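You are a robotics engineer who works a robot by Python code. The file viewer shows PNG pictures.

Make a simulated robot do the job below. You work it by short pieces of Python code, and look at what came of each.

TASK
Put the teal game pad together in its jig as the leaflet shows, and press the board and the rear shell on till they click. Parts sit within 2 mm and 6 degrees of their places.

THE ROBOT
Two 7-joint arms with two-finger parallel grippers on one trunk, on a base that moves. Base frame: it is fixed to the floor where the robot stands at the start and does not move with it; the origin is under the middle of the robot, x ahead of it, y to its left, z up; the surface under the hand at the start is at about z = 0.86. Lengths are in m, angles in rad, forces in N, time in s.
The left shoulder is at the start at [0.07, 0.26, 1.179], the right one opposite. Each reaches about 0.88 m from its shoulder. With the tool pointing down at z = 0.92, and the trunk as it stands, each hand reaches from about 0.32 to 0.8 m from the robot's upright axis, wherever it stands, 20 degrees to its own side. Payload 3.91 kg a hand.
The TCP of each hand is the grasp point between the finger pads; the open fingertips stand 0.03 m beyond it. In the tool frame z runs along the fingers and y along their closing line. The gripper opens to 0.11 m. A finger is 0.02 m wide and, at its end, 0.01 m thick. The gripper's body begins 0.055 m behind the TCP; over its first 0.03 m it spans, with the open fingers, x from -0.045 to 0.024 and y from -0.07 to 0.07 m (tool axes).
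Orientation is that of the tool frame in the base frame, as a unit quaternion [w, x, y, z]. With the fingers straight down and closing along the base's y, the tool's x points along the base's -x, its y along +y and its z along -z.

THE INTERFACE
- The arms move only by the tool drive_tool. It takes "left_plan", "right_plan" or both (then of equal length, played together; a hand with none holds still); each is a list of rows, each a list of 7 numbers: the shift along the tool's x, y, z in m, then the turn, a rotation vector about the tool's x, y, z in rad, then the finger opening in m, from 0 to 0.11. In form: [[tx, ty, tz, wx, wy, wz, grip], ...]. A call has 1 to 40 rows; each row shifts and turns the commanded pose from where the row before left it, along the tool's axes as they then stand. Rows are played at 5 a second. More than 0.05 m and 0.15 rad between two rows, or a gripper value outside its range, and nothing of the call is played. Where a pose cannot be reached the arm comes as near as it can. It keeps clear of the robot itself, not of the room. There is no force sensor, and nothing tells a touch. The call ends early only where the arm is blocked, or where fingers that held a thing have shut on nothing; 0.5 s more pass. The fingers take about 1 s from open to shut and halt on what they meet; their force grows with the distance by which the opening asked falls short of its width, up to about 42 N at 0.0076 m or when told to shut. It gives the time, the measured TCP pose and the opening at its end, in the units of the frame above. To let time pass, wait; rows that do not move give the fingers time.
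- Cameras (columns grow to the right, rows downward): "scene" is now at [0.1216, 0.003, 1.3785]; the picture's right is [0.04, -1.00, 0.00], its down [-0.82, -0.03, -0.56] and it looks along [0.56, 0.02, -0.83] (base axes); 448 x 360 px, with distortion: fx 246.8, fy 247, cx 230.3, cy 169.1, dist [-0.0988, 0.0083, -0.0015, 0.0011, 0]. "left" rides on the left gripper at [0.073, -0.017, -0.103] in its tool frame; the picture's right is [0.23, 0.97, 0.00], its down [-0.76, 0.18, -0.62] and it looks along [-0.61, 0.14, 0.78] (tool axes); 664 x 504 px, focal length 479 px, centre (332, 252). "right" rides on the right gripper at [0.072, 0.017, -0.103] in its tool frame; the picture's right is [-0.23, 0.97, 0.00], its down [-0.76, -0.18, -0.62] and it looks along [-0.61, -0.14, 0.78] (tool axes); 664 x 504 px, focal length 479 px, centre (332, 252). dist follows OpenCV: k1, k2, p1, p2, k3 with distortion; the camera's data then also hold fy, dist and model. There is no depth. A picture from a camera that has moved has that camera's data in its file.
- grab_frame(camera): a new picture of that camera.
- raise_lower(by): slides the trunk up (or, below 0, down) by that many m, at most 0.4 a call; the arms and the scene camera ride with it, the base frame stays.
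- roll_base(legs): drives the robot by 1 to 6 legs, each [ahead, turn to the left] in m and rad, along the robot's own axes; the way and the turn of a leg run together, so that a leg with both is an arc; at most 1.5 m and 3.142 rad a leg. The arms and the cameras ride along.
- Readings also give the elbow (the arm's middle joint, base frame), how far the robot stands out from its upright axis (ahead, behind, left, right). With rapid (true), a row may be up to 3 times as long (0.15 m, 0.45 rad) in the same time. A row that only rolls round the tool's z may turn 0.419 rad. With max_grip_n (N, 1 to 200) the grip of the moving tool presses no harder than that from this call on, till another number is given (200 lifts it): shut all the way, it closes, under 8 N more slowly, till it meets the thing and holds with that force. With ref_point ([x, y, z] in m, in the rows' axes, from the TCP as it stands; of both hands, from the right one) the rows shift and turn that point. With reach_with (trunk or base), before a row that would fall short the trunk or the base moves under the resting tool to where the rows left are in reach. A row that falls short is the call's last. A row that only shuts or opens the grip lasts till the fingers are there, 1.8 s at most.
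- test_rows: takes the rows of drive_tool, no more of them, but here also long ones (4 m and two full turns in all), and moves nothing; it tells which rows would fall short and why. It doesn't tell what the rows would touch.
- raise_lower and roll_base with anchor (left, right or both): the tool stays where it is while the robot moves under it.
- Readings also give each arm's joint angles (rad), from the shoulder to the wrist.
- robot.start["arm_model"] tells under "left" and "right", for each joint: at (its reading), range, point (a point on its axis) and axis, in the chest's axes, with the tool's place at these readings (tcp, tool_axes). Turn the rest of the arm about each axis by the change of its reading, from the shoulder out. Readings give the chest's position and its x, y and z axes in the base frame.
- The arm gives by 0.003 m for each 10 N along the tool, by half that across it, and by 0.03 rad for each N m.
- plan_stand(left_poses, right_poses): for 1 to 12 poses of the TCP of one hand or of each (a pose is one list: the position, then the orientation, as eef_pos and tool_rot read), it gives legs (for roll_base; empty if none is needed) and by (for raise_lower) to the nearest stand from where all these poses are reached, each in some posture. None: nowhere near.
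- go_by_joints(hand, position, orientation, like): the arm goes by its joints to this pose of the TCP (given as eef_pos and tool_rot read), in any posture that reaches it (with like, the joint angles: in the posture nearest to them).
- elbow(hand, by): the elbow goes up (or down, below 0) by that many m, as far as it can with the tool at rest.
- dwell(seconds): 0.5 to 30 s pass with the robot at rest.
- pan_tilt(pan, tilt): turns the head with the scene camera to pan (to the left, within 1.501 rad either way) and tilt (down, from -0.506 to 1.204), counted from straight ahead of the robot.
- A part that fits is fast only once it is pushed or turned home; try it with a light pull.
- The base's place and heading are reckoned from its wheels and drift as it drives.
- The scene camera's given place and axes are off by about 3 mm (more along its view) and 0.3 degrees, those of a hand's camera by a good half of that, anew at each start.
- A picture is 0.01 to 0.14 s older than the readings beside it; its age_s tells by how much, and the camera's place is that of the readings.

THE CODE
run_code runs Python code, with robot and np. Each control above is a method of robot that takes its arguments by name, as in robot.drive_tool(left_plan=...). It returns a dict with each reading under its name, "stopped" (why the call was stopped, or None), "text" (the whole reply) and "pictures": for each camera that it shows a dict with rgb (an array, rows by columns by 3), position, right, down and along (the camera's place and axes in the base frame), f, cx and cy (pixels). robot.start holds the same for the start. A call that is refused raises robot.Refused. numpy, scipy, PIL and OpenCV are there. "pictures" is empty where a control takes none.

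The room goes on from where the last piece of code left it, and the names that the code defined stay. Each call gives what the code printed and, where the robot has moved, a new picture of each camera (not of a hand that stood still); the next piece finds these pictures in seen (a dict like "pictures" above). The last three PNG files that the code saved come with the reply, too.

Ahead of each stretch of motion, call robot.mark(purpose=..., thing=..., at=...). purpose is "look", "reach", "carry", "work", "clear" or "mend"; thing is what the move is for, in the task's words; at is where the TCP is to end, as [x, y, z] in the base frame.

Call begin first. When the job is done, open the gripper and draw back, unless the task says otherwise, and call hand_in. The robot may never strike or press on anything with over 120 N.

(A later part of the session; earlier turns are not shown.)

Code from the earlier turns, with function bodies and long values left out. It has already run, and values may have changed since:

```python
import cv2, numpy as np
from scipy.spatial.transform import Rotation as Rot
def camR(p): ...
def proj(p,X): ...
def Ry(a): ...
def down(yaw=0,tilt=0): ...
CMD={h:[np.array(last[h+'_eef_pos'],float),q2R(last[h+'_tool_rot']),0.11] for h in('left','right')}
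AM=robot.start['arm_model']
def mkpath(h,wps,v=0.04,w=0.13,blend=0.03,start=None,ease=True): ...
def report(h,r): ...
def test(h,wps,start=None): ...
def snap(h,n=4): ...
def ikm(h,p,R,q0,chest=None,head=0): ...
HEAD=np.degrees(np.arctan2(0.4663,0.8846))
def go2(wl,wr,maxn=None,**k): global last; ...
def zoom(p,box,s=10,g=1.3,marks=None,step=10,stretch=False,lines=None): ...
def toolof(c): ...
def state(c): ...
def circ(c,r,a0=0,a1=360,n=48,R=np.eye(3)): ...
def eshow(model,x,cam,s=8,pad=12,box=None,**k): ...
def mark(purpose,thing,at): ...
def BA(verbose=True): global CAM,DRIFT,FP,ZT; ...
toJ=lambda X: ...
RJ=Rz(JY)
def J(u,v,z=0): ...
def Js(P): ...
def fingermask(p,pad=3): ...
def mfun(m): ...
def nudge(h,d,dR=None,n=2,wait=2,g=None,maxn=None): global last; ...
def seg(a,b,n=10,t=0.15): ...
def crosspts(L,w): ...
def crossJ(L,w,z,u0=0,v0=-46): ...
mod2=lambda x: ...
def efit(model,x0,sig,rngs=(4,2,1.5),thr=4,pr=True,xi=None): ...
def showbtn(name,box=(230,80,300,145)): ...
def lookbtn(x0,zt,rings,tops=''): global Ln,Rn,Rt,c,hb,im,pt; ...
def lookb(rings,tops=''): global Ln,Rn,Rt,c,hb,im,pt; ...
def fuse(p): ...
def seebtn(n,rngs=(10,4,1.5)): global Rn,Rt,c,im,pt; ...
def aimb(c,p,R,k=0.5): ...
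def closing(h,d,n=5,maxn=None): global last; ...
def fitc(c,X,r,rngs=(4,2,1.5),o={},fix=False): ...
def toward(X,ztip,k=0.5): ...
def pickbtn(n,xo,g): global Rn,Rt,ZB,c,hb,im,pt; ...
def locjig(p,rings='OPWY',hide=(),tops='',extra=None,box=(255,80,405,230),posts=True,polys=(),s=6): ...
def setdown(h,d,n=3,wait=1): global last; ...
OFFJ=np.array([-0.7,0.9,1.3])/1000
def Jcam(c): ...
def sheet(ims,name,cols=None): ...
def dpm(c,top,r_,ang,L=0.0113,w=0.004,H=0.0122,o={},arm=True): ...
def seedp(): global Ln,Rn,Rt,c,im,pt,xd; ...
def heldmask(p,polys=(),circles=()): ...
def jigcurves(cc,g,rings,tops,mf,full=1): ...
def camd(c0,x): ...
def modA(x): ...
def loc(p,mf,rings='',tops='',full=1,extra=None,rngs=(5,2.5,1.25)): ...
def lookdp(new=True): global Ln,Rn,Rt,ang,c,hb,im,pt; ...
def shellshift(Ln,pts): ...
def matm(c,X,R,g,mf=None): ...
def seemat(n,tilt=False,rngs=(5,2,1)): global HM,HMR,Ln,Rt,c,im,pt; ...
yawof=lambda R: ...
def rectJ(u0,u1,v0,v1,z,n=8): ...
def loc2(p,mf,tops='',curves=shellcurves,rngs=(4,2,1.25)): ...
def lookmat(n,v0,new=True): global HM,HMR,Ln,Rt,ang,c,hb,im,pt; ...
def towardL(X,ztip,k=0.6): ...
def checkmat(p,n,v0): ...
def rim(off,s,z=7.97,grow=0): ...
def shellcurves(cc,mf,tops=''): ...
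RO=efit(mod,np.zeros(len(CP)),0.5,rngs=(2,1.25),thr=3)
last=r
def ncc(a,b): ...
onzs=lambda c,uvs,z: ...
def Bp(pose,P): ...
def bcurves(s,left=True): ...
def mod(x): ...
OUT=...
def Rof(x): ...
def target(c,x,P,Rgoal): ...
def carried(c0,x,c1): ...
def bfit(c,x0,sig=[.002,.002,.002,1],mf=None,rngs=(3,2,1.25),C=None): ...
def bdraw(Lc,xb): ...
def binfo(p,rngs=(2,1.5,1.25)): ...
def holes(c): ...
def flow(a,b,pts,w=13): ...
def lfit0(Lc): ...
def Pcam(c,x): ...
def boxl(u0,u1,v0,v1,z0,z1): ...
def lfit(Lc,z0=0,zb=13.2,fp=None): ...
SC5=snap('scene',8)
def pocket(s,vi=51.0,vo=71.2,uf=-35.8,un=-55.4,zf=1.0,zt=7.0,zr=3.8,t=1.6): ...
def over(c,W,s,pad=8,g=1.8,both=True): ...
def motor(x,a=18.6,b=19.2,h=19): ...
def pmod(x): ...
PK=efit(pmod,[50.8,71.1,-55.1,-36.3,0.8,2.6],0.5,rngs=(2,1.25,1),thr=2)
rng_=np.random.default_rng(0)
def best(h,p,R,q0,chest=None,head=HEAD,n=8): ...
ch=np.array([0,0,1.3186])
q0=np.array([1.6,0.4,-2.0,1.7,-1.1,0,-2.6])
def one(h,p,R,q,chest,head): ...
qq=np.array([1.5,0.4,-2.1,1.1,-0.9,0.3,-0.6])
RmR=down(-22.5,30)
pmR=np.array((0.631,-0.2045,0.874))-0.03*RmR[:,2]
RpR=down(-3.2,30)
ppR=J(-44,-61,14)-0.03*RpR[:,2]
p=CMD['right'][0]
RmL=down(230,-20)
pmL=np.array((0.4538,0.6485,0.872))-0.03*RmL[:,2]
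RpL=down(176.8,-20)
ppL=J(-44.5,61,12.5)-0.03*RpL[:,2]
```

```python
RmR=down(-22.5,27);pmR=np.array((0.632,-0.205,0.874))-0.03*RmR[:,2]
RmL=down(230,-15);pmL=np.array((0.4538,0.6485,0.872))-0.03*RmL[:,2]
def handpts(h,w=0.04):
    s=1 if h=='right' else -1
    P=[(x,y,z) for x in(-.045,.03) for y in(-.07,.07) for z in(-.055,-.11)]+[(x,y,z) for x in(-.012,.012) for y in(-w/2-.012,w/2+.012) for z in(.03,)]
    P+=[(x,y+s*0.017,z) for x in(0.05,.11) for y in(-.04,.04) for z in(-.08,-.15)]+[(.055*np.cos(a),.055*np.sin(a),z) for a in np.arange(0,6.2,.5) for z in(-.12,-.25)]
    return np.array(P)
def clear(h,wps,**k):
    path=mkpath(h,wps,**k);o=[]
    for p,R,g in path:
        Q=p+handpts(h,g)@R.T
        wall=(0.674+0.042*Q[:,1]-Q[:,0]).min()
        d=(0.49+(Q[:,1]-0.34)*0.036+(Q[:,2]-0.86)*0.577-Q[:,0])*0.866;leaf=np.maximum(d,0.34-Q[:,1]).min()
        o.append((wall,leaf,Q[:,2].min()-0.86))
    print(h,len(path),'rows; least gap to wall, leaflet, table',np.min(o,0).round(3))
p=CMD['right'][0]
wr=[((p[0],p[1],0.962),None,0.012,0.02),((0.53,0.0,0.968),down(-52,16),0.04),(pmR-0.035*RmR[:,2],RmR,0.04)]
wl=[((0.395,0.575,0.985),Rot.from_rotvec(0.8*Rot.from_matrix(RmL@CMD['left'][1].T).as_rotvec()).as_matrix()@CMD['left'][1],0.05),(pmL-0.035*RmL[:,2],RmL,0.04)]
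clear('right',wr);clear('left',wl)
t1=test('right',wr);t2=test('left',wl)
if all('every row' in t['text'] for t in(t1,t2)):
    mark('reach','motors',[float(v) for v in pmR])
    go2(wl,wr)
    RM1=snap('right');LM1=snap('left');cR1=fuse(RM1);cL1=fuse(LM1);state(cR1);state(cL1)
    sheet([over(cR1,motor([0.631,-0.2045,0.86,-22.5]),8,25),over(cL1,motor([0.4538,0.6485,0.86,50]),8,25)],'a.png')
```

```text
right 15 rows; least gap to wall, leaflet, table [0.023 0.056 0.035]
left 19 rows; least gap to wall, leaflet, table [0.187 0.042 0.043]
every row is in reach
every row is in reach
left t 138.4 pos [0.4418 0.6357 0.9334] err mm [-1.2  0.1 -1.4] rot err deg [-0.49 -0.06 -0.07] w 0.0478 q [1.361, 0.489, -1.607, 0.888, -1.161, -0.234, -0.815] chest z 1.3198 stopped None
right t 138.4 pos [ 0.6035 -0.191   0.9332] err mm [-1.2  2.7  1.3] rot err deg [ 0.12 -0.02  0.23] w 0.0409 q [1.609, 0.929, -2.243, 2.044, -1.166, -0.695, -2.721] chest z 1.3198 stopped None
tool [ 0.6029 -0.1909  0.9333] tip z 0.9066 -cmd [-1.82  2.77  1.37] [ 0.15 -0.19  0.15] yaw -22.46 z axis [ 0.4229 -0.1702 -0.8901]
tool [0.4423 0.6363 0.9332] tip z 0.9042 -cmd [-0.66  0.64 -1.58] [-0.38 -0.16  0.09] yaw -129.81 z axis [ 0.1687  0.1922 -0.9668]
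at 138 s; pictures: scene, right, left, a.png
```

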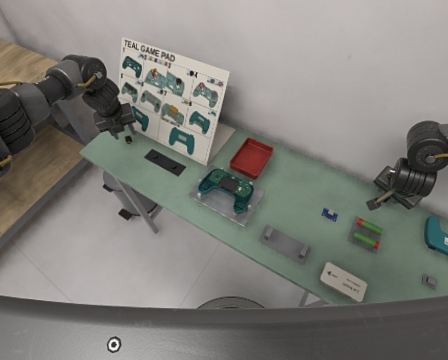

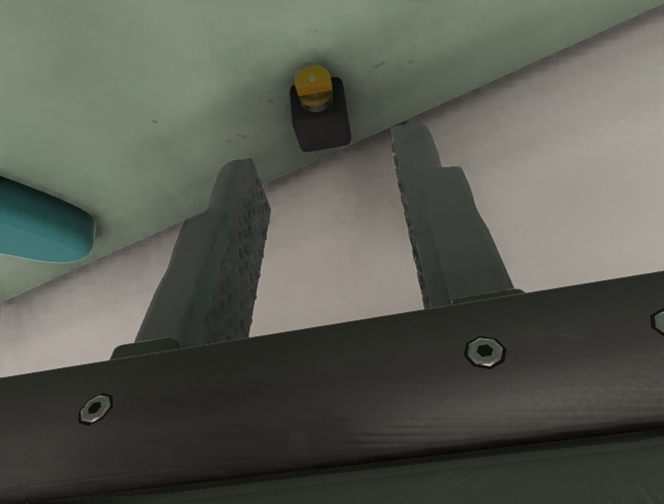

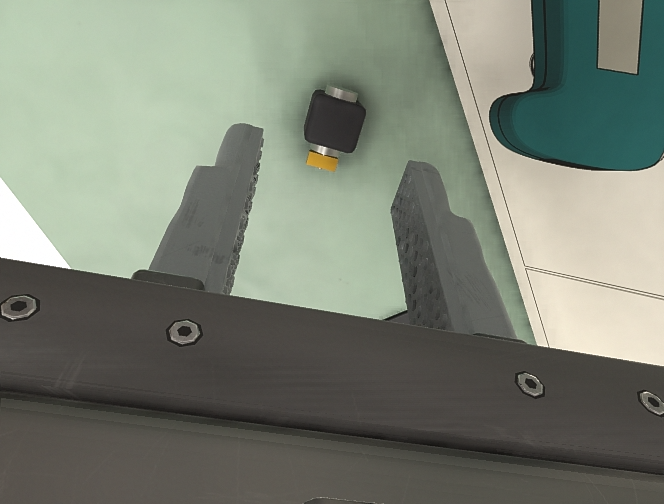

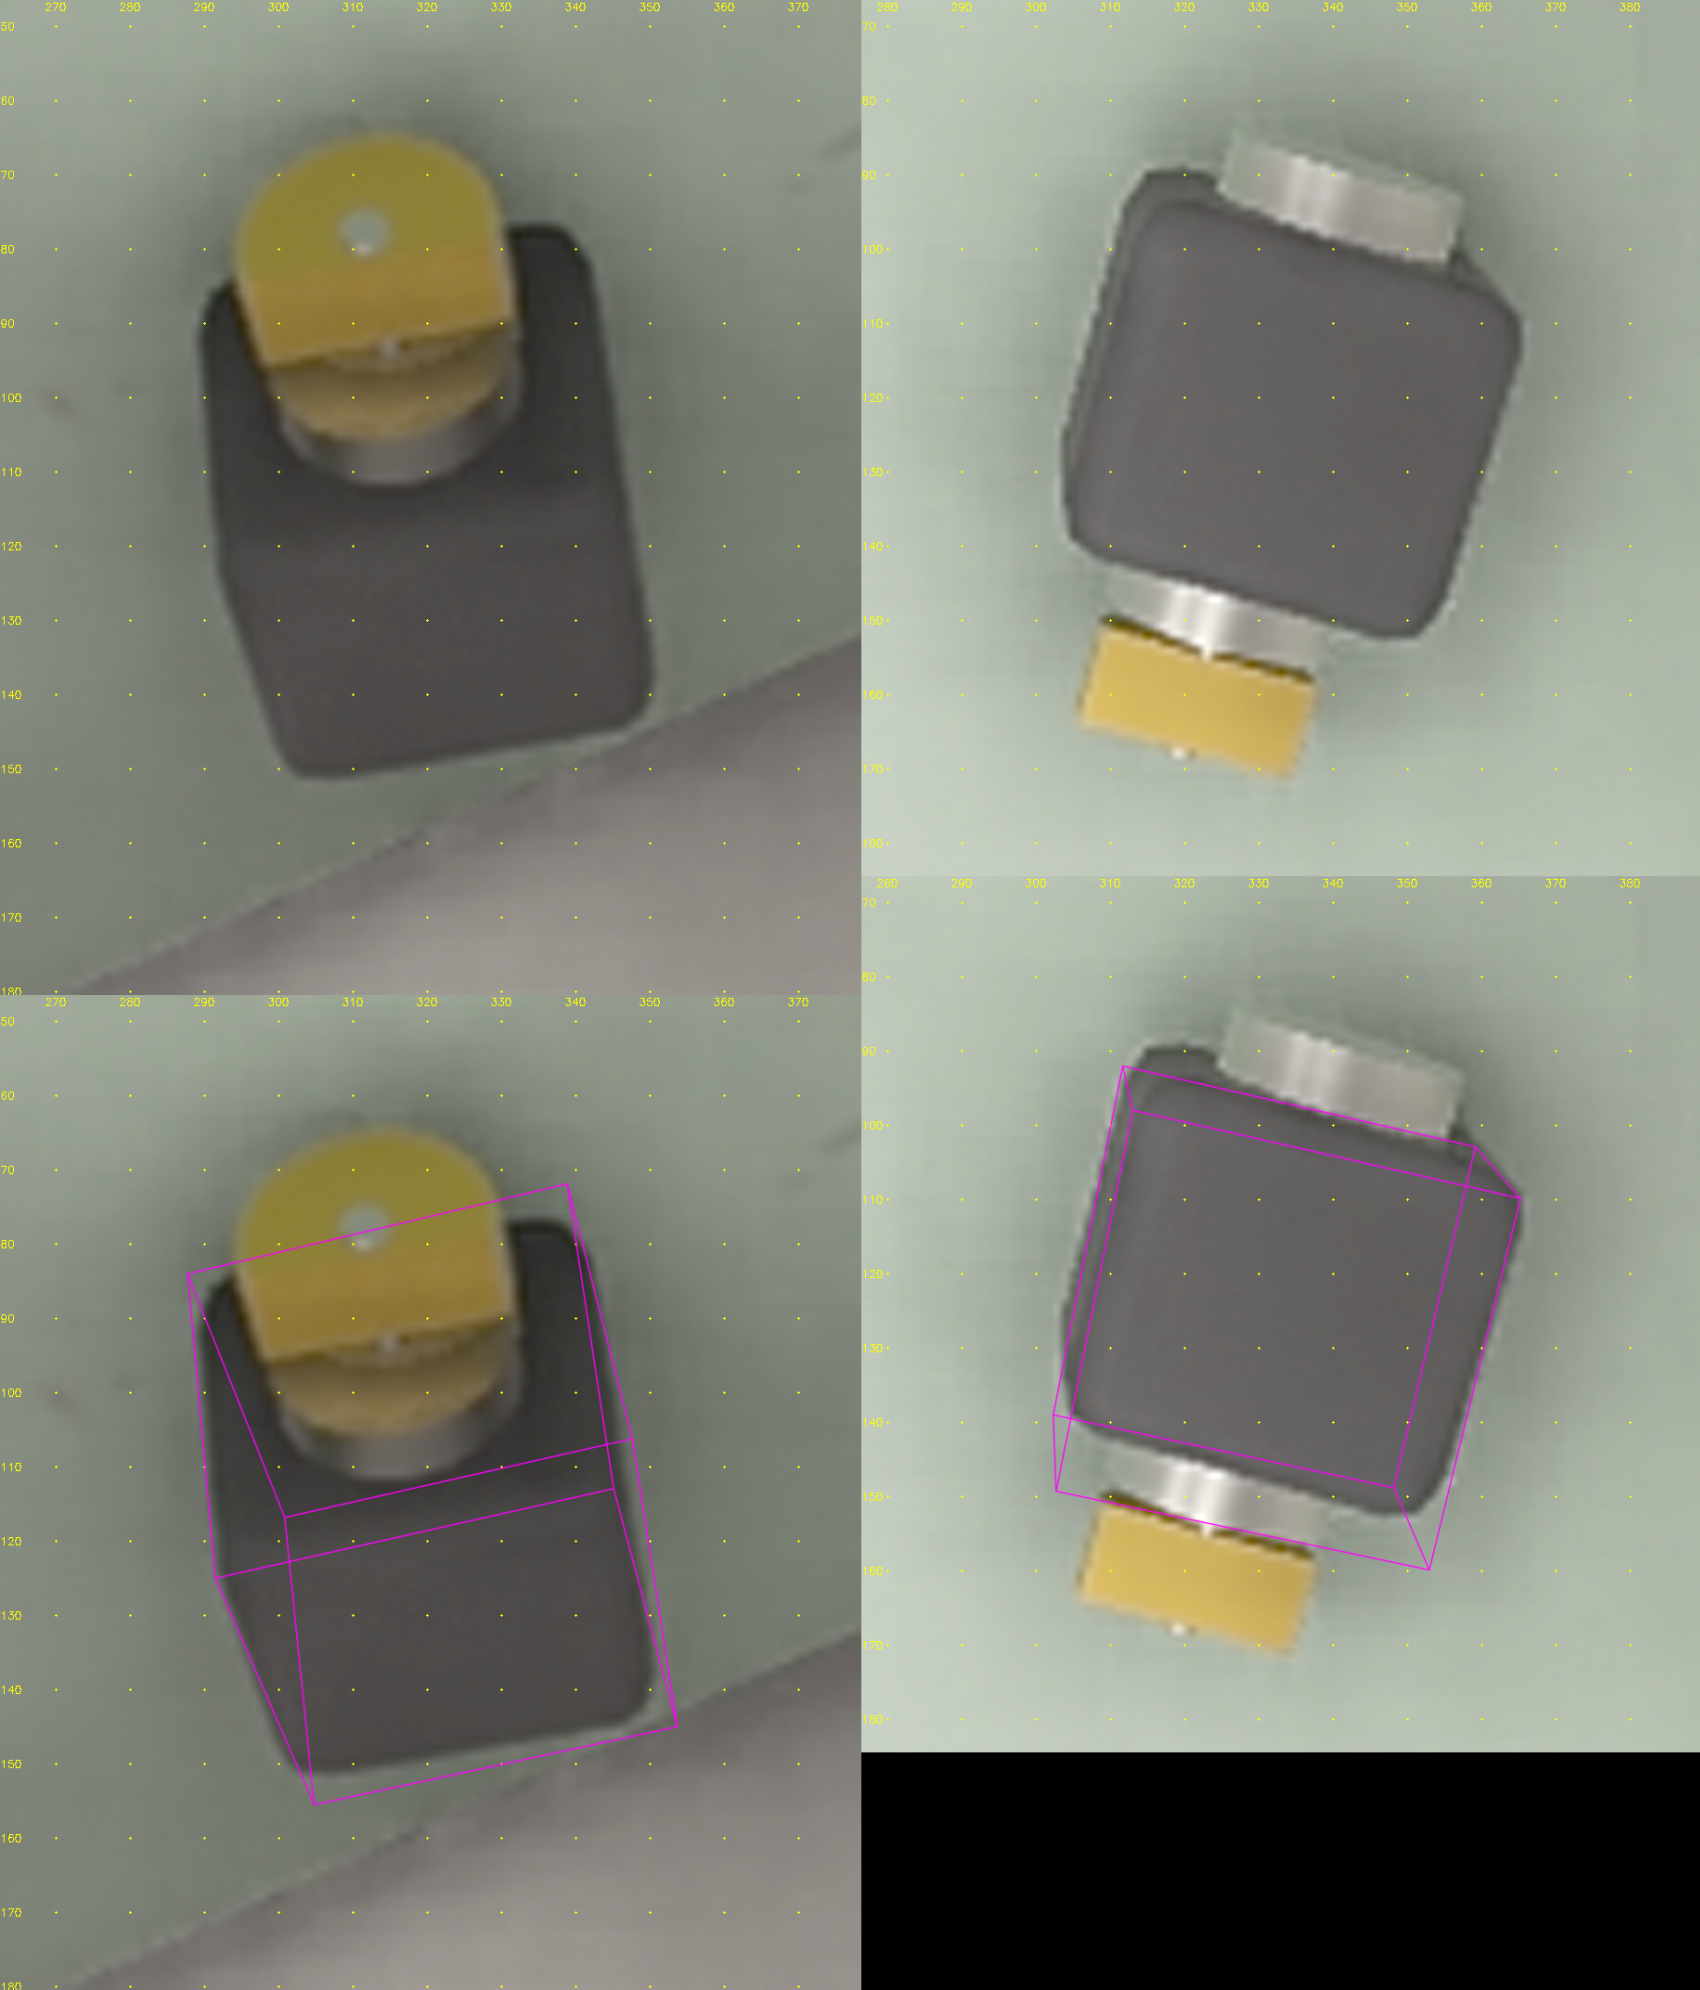

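```python
_a=np.radians(np.arange(0,360,0.5));NK=np.c_[np.cos(_a),np.sin(_a)]
def sil(c,P,r=0.0,n=72):
    """3d points that project onto the outline of the hull of spheres at P"""
    uv=proj(c,P);Rc=camR(c);dep=(P-c['position'])@Rc[:,2];ctr=uv.mean(0)
    hk=((uv-ctr)@NK.T+(r*c['f']/dep)[:,None]).max(0)
    a=np.linspace(0,2*np.pi,n);D=np.c_[np.cos(a),np.sin(a)];cs=D@NK.T
    rad=np.where(cs>0.05,hk/np.maximum(cs,0.05),1e9).min(1);q=ctr+rad[:,None]*D
    return c['position']+dep.mean()*np.c_[(q[:,0]-c['cx'])/c['f'],(q[:,1]-c['cy'])/c['f'],np.ones(n)]@Rc.T
def rbox(x,a,b,h,r): return Bp(x,[(i*(a/2-r),j*(b/2-r),z) for i in(-1,1) for j in(-1,1) for z in(r,h-r)])
def canmask(c,x,base=None,h=18):
    m=np.zeros((504,664),np.uint8) if base is None else base.copy();Ry_=Ry(90)
    for u0,u1 in((-19.5,-9),(9,13)):
        if u0>0 and (c['position']-x[:3])@Rof(x)[:,0]<-0.04: continue
        P=Bp(x,np.r_[circ((u0,0,h/2),6.9,R=Ry_),circ((u1,0,h/2),6.9,R=Ry_)]);cv2.fillConvexPoly(m,cv2.convexHull(proj(c,P).round().astype(np.int32)),1)
    return mfun(m)
def wcurves(x,W,front):
    u0,u1,rw,zc=W
    C=[Bp(x,seg((u0,rw,zc),(u1,rw,zc),5,0.2)),Bp(x,seg((u0,-rw,zc),(u1,-rw,zc),5,0.2))]
    if front: C.append(Bp(x,circ((u0,0,zc),rw,-80,80,16,R=Ry(90))))
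    else: C.append(Bp(x,seg((u0,rw,zc),(u0,-rw,zc),10,0.1)))
    return C
xR0=np.array([0.631,-0.2045,0.86,-22.5]);xL0=np.array([0.455,0.650,0.86,48])
mR_=canmask(cR1,xR0);mL_=canmask(cL1,xL0)
def mod(x):
    xr=np.r_[x[0],x[1],0.86,x[2]];xl=np.r_[x[3],x[4],0.86,x[5]];a,b,h,r=x[6:10]
    return [(cR1,sil(cR1,rbox(xr,a,b,h,r),r/1000),dict(mask=mR_)),(cL1,sil(cL1,rbox(xl,a,b,h,r),r/1000),dict(mask=mL_))]+[(cR1,e) for e in wcurves(xr,np.r_[x[10:13],h/2],1)]+[(cL1,e) for e in wcurves(xl,np.r_[x[10:13],h/2],0)]
x=efit(mod,[0.631,-0.2045,-22.5,0.455,0.650,48,18,19,19,2,-18.5,-13.5,5.8],[.002,.002,5]*2+[1.5,1.5,1.5,1,1.5,.1,.5],rngs=(6,4,2,1.25))
MD=x[6:10];MW=np.r_[x[10:13],x[8]/2];xR=np.r_[x[0],x[1],0.86,x[2]];xLm=np.r_[x[3],x[4],0.86,x[5]]
sheet([eshow(mod,x,cR1,s=8,g=1.8),eshow(mod,x,cL1,s=8,g=1.8)],'a.png')
```

```text
fit [  0.6305  -0.2046 -26.7061   0.455    0.65    46.7756  18.0512  19.8644  19.8188   2.8032 -18.8283 -13.5      5.959 ] sd [0.0002 0.0001 0.1886 0.     0.     0.2269 0.1791 0.0532 0.1889 0.1754 0.0622 0.1    0.0718] n 149 med|res| 0.10 inl 0.95
at 138 s; pictures: a.png
```

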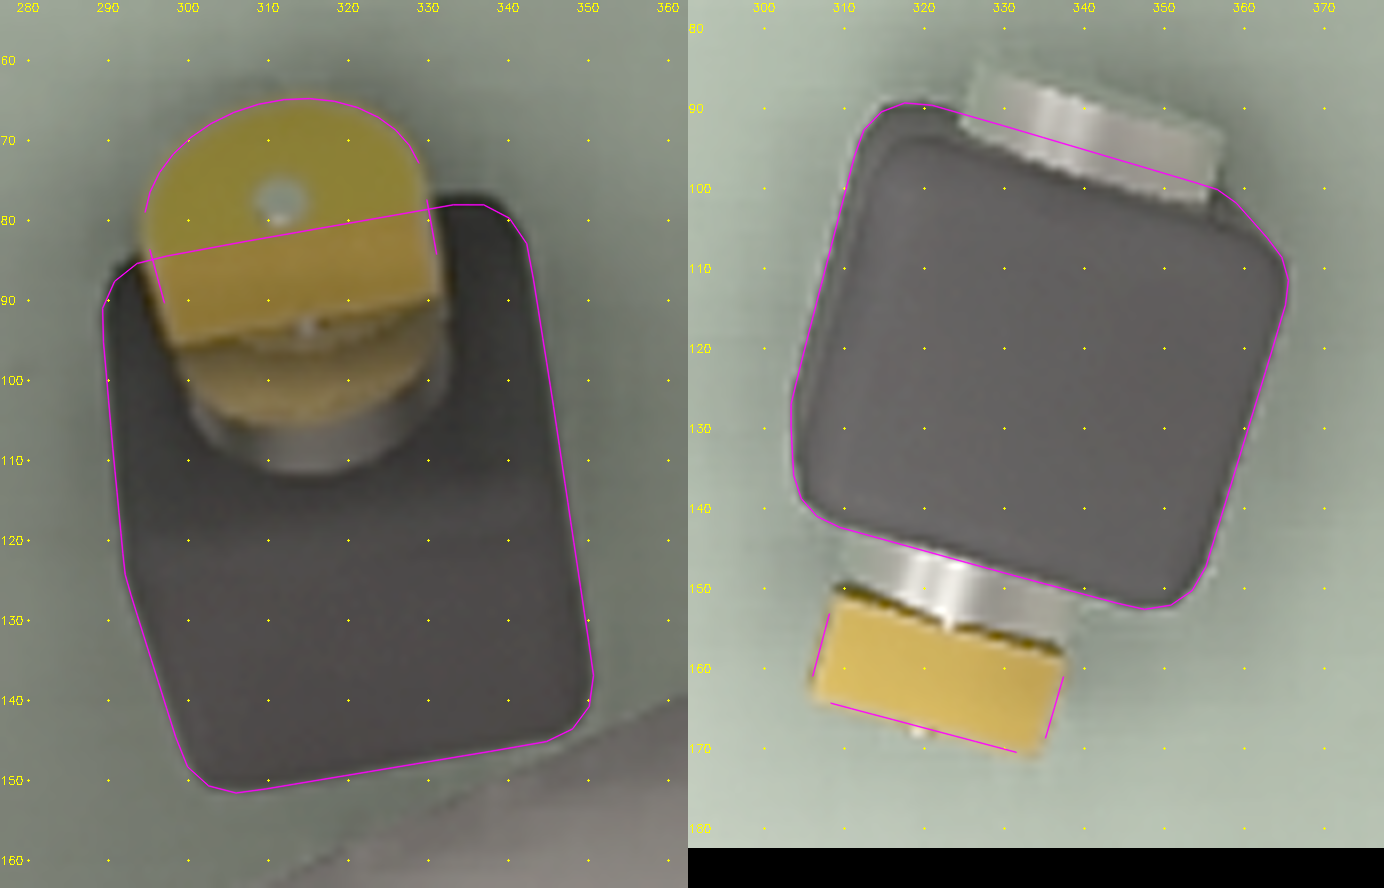

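```python
print(onzs(cR1,[(660,3.5),(420,121),(2,301)],0.86))
MD=np.array([18,20,20,2.7]);MW=np.array([-18.9,-13.6,6,10])
RmR=down(xR[3],28.5);pmR=Bp(xR,[(0,0,13.7)])[0]-FP[2]*RmR[:,2]
RmL=down(xLm[3]+180,-15);pmL=Bp(xLm,[(0,0,12.2)])[0]-FP[2]*RmL[:,2]
wr=[(pmR-[-0.001,0.001,0.0008],RmR,0.032,0.011)];wl=[(pmL-[-0.0004,0.0005,-0.0003],RmL,0.032,0.011)]
clear('right',wr);clear('left',wl)
t1=test('right',wr);t2=test('left',wl)
def mfit(c,x0,front,sig=[.002,.002,.001,3],rngs=(4,2,1.25),thr=4):
    fm=fingermask(c,2);m1=canmask(c,x0,fm,20);m2=mfun(fm)
    def mod(x): return [(c,sil(c,rbox(x,*MD),MD[3]/1000),dict(mask=m1))]+[(c,e,dict(mask=m2)) for e in wcurves(x,MW,front)]
    x=efit(mod,x0,sig,rngs=rngs,thr=thr);pt,Rt=toolof(c)
    print('tip in motor',((pt+Rt@[0,0,FP[2]]-x[:3])@Rof(x)*1000).round(2),'closing dir',(Rt[:,1]@Rof(x)).round(3))
    return x,eshow(mod,x,c,s=6,pad=40,g=1.8)
if all('every row' in t['text'] for t in(t1,t2)):
    go2(wl,wr)
    RM2=snap('right');LM2=snap('left');cR2=fuse(RM2);cL2=fuse(LM2);state(cR2);state(cL2)
    xR2,i1=mfit(cR2,xR,1);xL2,i2=mfit(cL2,xLm,0)
    sheet([i1,i2],'a.png')
```

```text
[[ 0.6712 -0.0919  0.86  ]
 [ 0.6712 -0.1805  0.86  ]
 [ 0.6476 -0.4826  0.86  ]]
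right 5 rows; least gap to wall, leaflet, table [0.006 0.413 0.007]
left 5 rows; least gap to wall, leaflet, table [0.178 0.023 0.01 ]
every row is in reach
every row is in reach
left t 140.0 pos [0.4489 0.6436 0.9017] err mm [-1.2 -0.2  0. ] rot err deg [-0.22  0.25  0.05] w 0.0328 q [1.319, 0.426, -1.651, 0.723, -1.07, -0.166, -0.955] chest z 1.3196 stopped None
right t 140.0 pos [ 0.6184 -0.2001  0.9001] err mm [-0.2 -0.9  0.6] rot err deg [-0.08  0.19 -0.06] w 0.0321 q [1.525, 0.895, -2.243, 1.918, -1.105, -0.714, -2.721] chest z 1.3196 stopped None
tool [ 0.6181 -0.2     0.9018] tip z 0.8755 -cmd [-0.57 -0.85  2.37] [-0.07  0.01  0.03] yaw -26.64 z axis [ 0.4262 -0.2154 -0.8786]
tool [0.4491 0.6437 0.9015] tip z 0.8725 -cmd [-1.   -0.08 -0.15] [-0.34  0.2   0.27] yaw -132.93 z axis [ 0.1729  0.1837 -0.9676]
fit [  0.6314  -0.2054   0.8604 -26.3092] sd [0.0001 0.0001 0.0001 0.1186] n 84 med|res| 0.10 inl 0.94
tip in motor [ 0.08 -1.17 14.88] closing dir [ 0.006  1.    -0.001]
fit [ 0.455   0.6497  0.8599 46.9718] sd [0.0001 0.0001 0.0003 0.1958] n 65 med|res| 0.18 inl 0.86
tip in motor [-0.77  0.22 12.35] closing dir [ 0.001 -1.     0.001]
at 140 s; pictures: scene, right, left, a.png
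```

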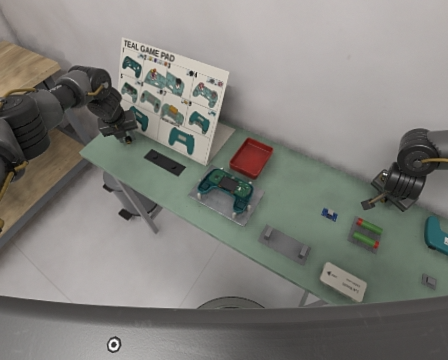

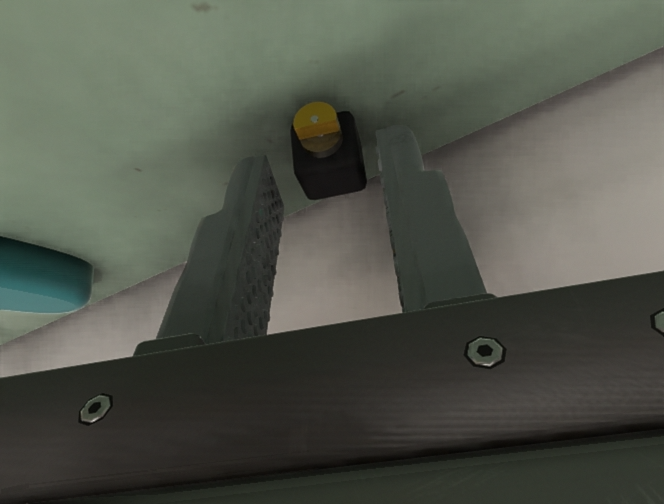

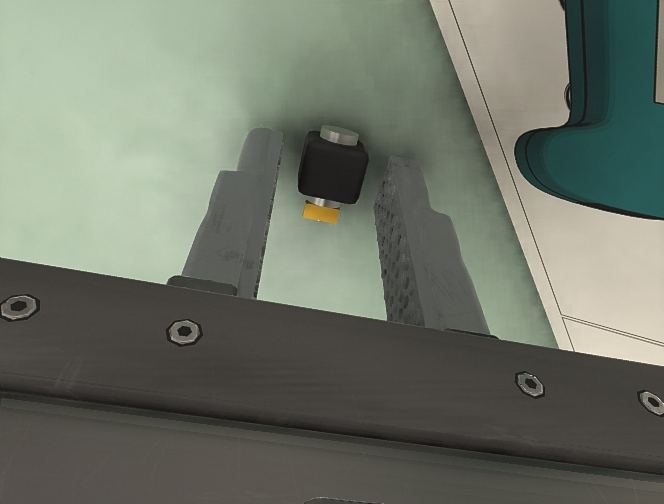

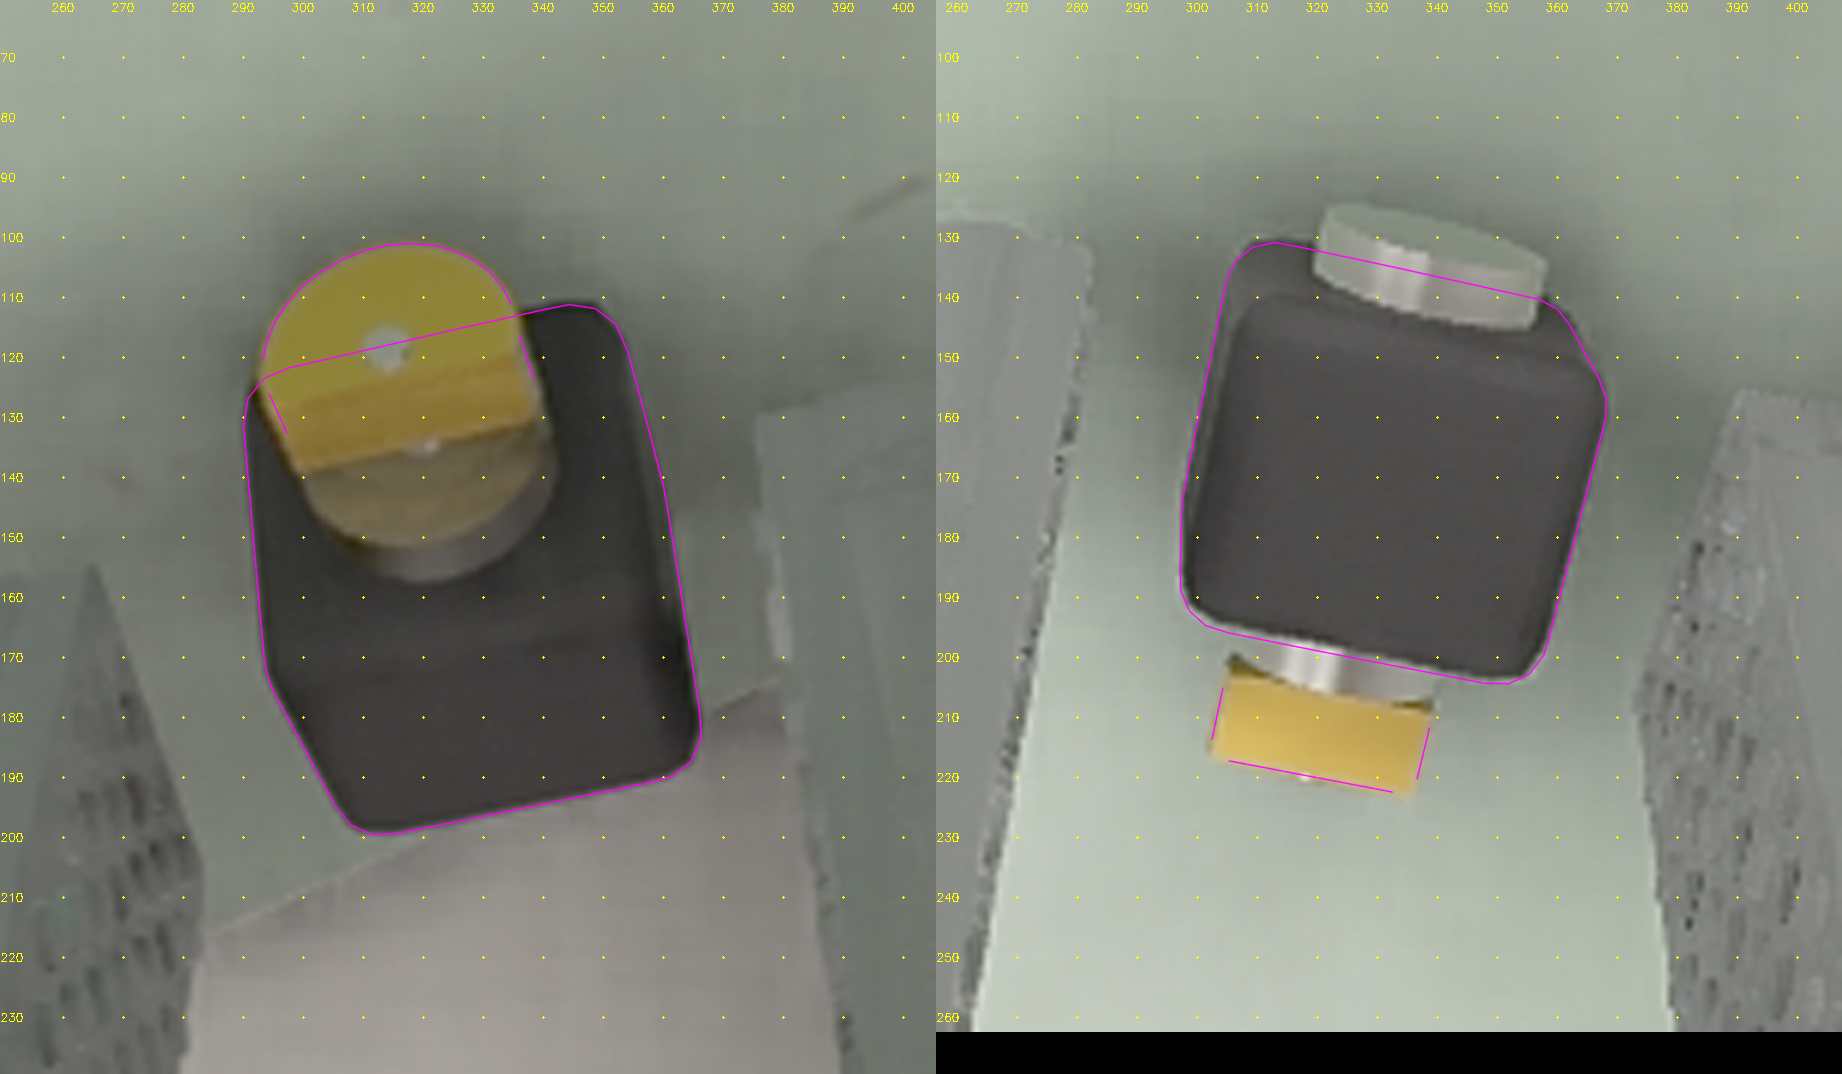

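```python
dR_=Rof(xR2)@np.array([-0.2,0.7,-0.8])/1000
p,R,g=CMD['right'];z0=[0,0,0,0,0,0,0.0]
r=robot.drive_tool(right_plan=[[float(v) for v in R.T@dR_]+[0,0,0,0.0]]+[z0]*4,left_plan=[z0]*5,max_grip_n=12);last=r
CMD['right']=[p+dR_,R,0.0];CMD['left'][2]=0.0;report('right',r);report('left',r)
RM3=snap('right');LM3=snap('left');cR3=fuse(RM3);cL3=fuse(LM3);state(cR3);state(cL3)
xR3,i1=mfit(cR3,xR2,1,[.001,.001,.0005,1]);xL3,i2=mfit(cL3,xL2,0,[.001,.001,.0003,1])
sheet([i1,i2],'a.png')
```

```text
right t 141.2 pos [ 0.6189 -0.1975  0.8996] err mm [0.2 0.9 0.9] rot err deg [-0.05  0.33 -0.04] w 0.0195 q [1.524, 0.89, -2.241, 1.915, -1.105, -0.71, -2.719] chest z 1.3196 stopped None
left t 141.2 pos [0.4487 0.6443 0.9003] err mm [-1.4  0.5 -1.4] rot err deg [-0.04 -0.16  0.03] w 0.0196 q [1.319, 0.433, -1.649, 0.733, -1.065, -0.173, -0.951] chest z 1.3196 stopped None
tool [ 0.6185 -0.1974  0.9002] tip z 0.8738 -cmd [-0.24  1.05  1.51] [-0.11  0.11  0.06] yaw -26.57 z axis [ 0.4247 -0.2157 -0.8793]
tool [0.4492 0.6445 0.8998] tip z 0.8708 -cmd [-0.93  0.69 -1.9 ] [-0.   -0.24  0.18] yaw -132.99 z axis [ 0.1808  0.1891 -0.9652]
fit [  0.6322  -0.2044   0.859  -26.8932] sd [0.0002 0.0002 0.0001 0.4189] n 41 med|res| 0.15 inl 0.88
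tip in motor [-0.95  0.1  14.59] closing dir [-0.004  1.    -0.003]
fit [ 0.4549  0.651   0.8597 47.087 ] sd [0.0001 0.0001 0.0003 0.3766] n 21 med|res| 0.08 inl 0.95
tip in motor [-0.78 -0.36 10.93] closing dir [-0.002 -1.     0.003]
at 141 s; pictures: scene, right, left, a.png
```

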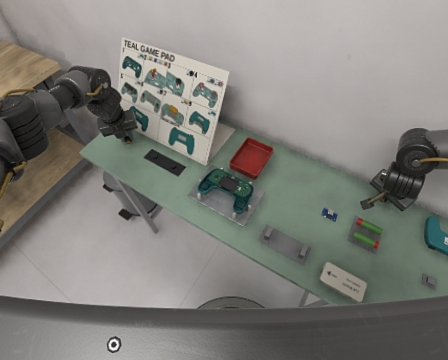

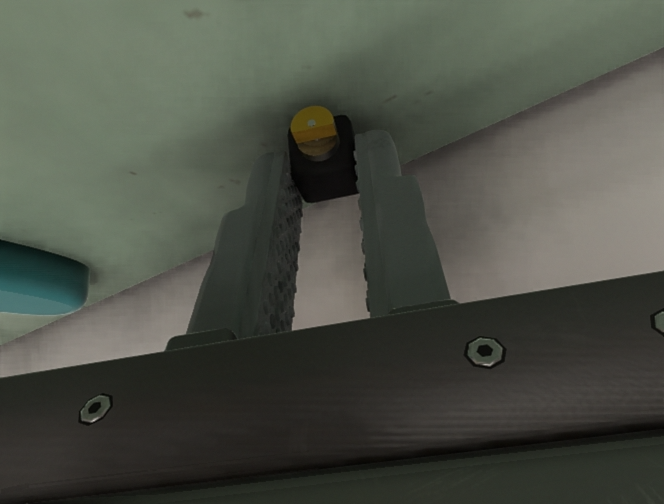

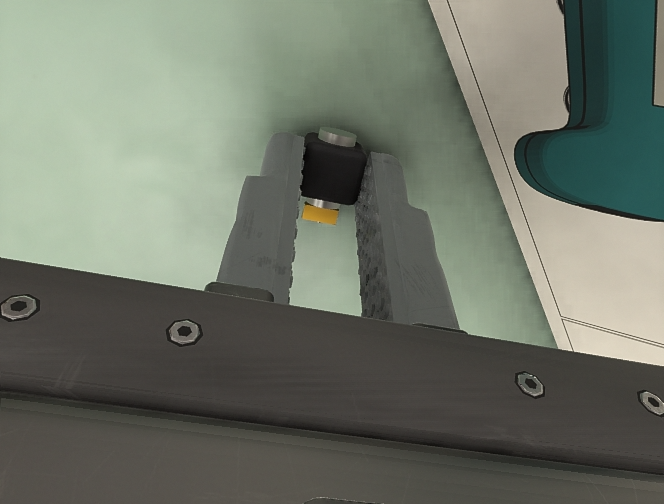

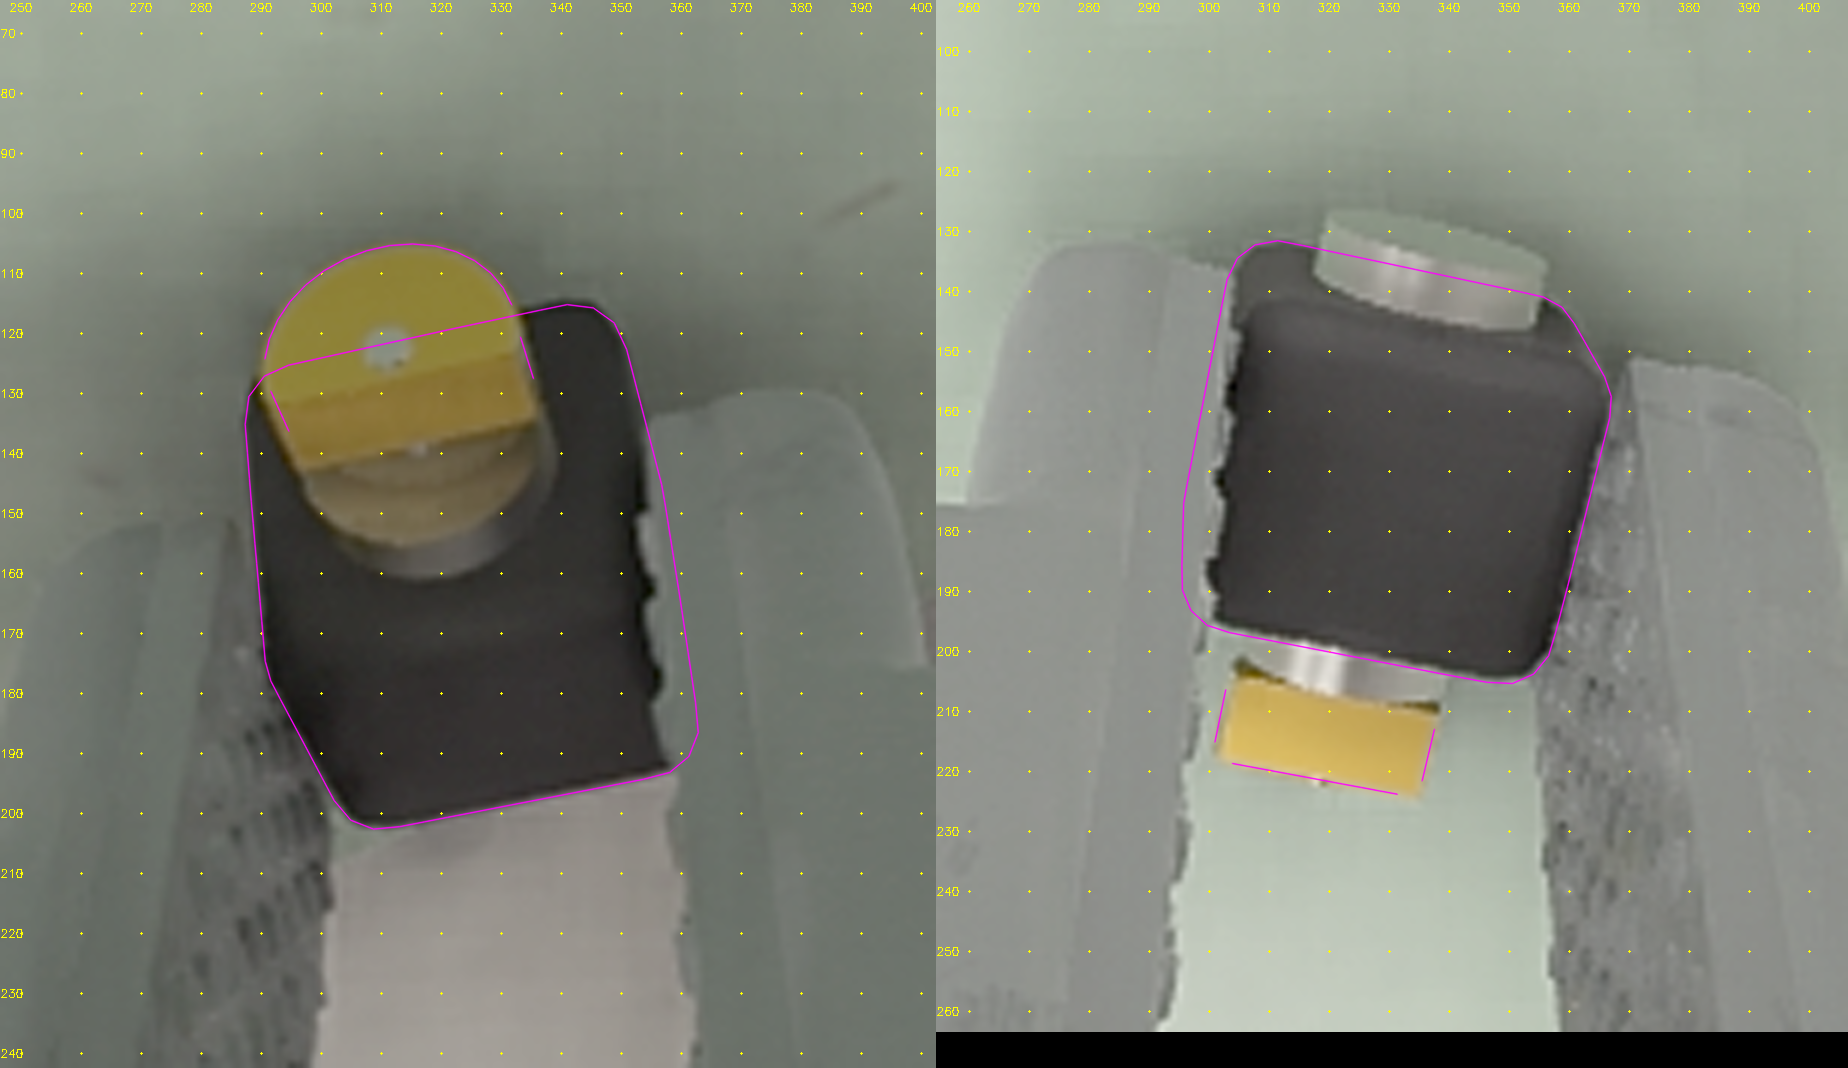

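```python
xR3=np.r_[xR3[:3]+[-0.0004,0.0002,0.0003],-26.6]
pgR,RgR=target(cR3,xR3,J(-45.7,-61,13.5),RJ);pgL,RgL=target(cL3,xL3,J(-45.7,61,13.5),RJ)
pr,pl=CMD['right'][0],CMD['left'][0]
wr=[(pr+[-0.015,0.005,0.055],None,None,0.022),(pgR-OFFJ+[0,0,0.018],RgR,None,0.04),(pgR-OFFJ,RgR,None,0.01)]
wl=[(pl+[-0.012,-0.012,0.05],None,None,0.02),((0.412,0.47,0.956),down(200,-15),None,0.03)]
clear('right',wr,blend=0.015);clear('left',wl,blend=0.015)
t1=test('right',wr);t2=test('left',wl)
if all('every row' in t['text'] for t in(t1,t2)):
    mark('carry','motors',[float(v) for v in pgR-[0,0,0.013]])
    go2(wl,wr,blend=0.015)
    RM4=snap('right');cR4=fuse(RM4);state(cR4)
    x=carried(cR3,xR3,cR4);print(toJ(x[:3]),x[3:])
    x,i1=mfit(cR4,x,1,[.001,.001,.0005,.5,1,.3])
    sheet([zoom(cR4,(150,0,560,300),s=4,g=1.6,lines=[proj(cR4,rim(RO,s)) for s in(1,-1)]+[proj(cR4,Js(OUT+[0,0,12.6]))]+[proj(cR4,w) for w in pocket(-1,*PK[[0,1,3,2,4]])])],'a.png')
```

```text
right 17 rows; least gap to wall, leaflet, table [0.009 0.142 0.017]
left 10 rows; least gap to wall, leaflet, table [0.18  0.039 0.018]
every row is in reach
every row is in reach
left t 145.0 pos [0.4106 0.4732 0.9536] err mm [-1.4  3.2 -2.4] rot err deg [-0.06 -0.07 -0.02] w 0.0191 q [1.356, 0.564, -1.583, 1.6, -1.271, -0.384, -0.733] chest z 1.3195 stopped None
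right t 145.0 pos [0.3864 0.1775 0.9389] err mm [-1.5 -0.8 -0.5] rot err deg [ 0.21 -0.16  0.22] w 0.0193 q [1.662, -0.374, -2.255, 1.836, -1.319, -0.295, -1.937] chest z 1.3195 stopped None
tool [0.386  0.1787 0.9404] tip z 0.9141 -cmd [-1.96  0.34  1.01] [ 0.13 -0.28  0.19] yaw -3.09 z axis [ 0.4798 -0.026  -0.877 ]
[-46.7291 -61.4798  13.283 ] [-3.0459 -0.2706  0.1458]
fit [ 0.4006  0.178   0.8996 -2.5309  0.7163  0.0404] sd [0.0004 0.0001 0.0002 0.3827 0.4219 0.2475] n 46 med|res| 0.27 inl 0.76
tip in motor [-0.35 -0.12 14.32] closing dir [ 0.01   1.    -0.001]
at 145 s; pictures: scene, right, left, a.png
```

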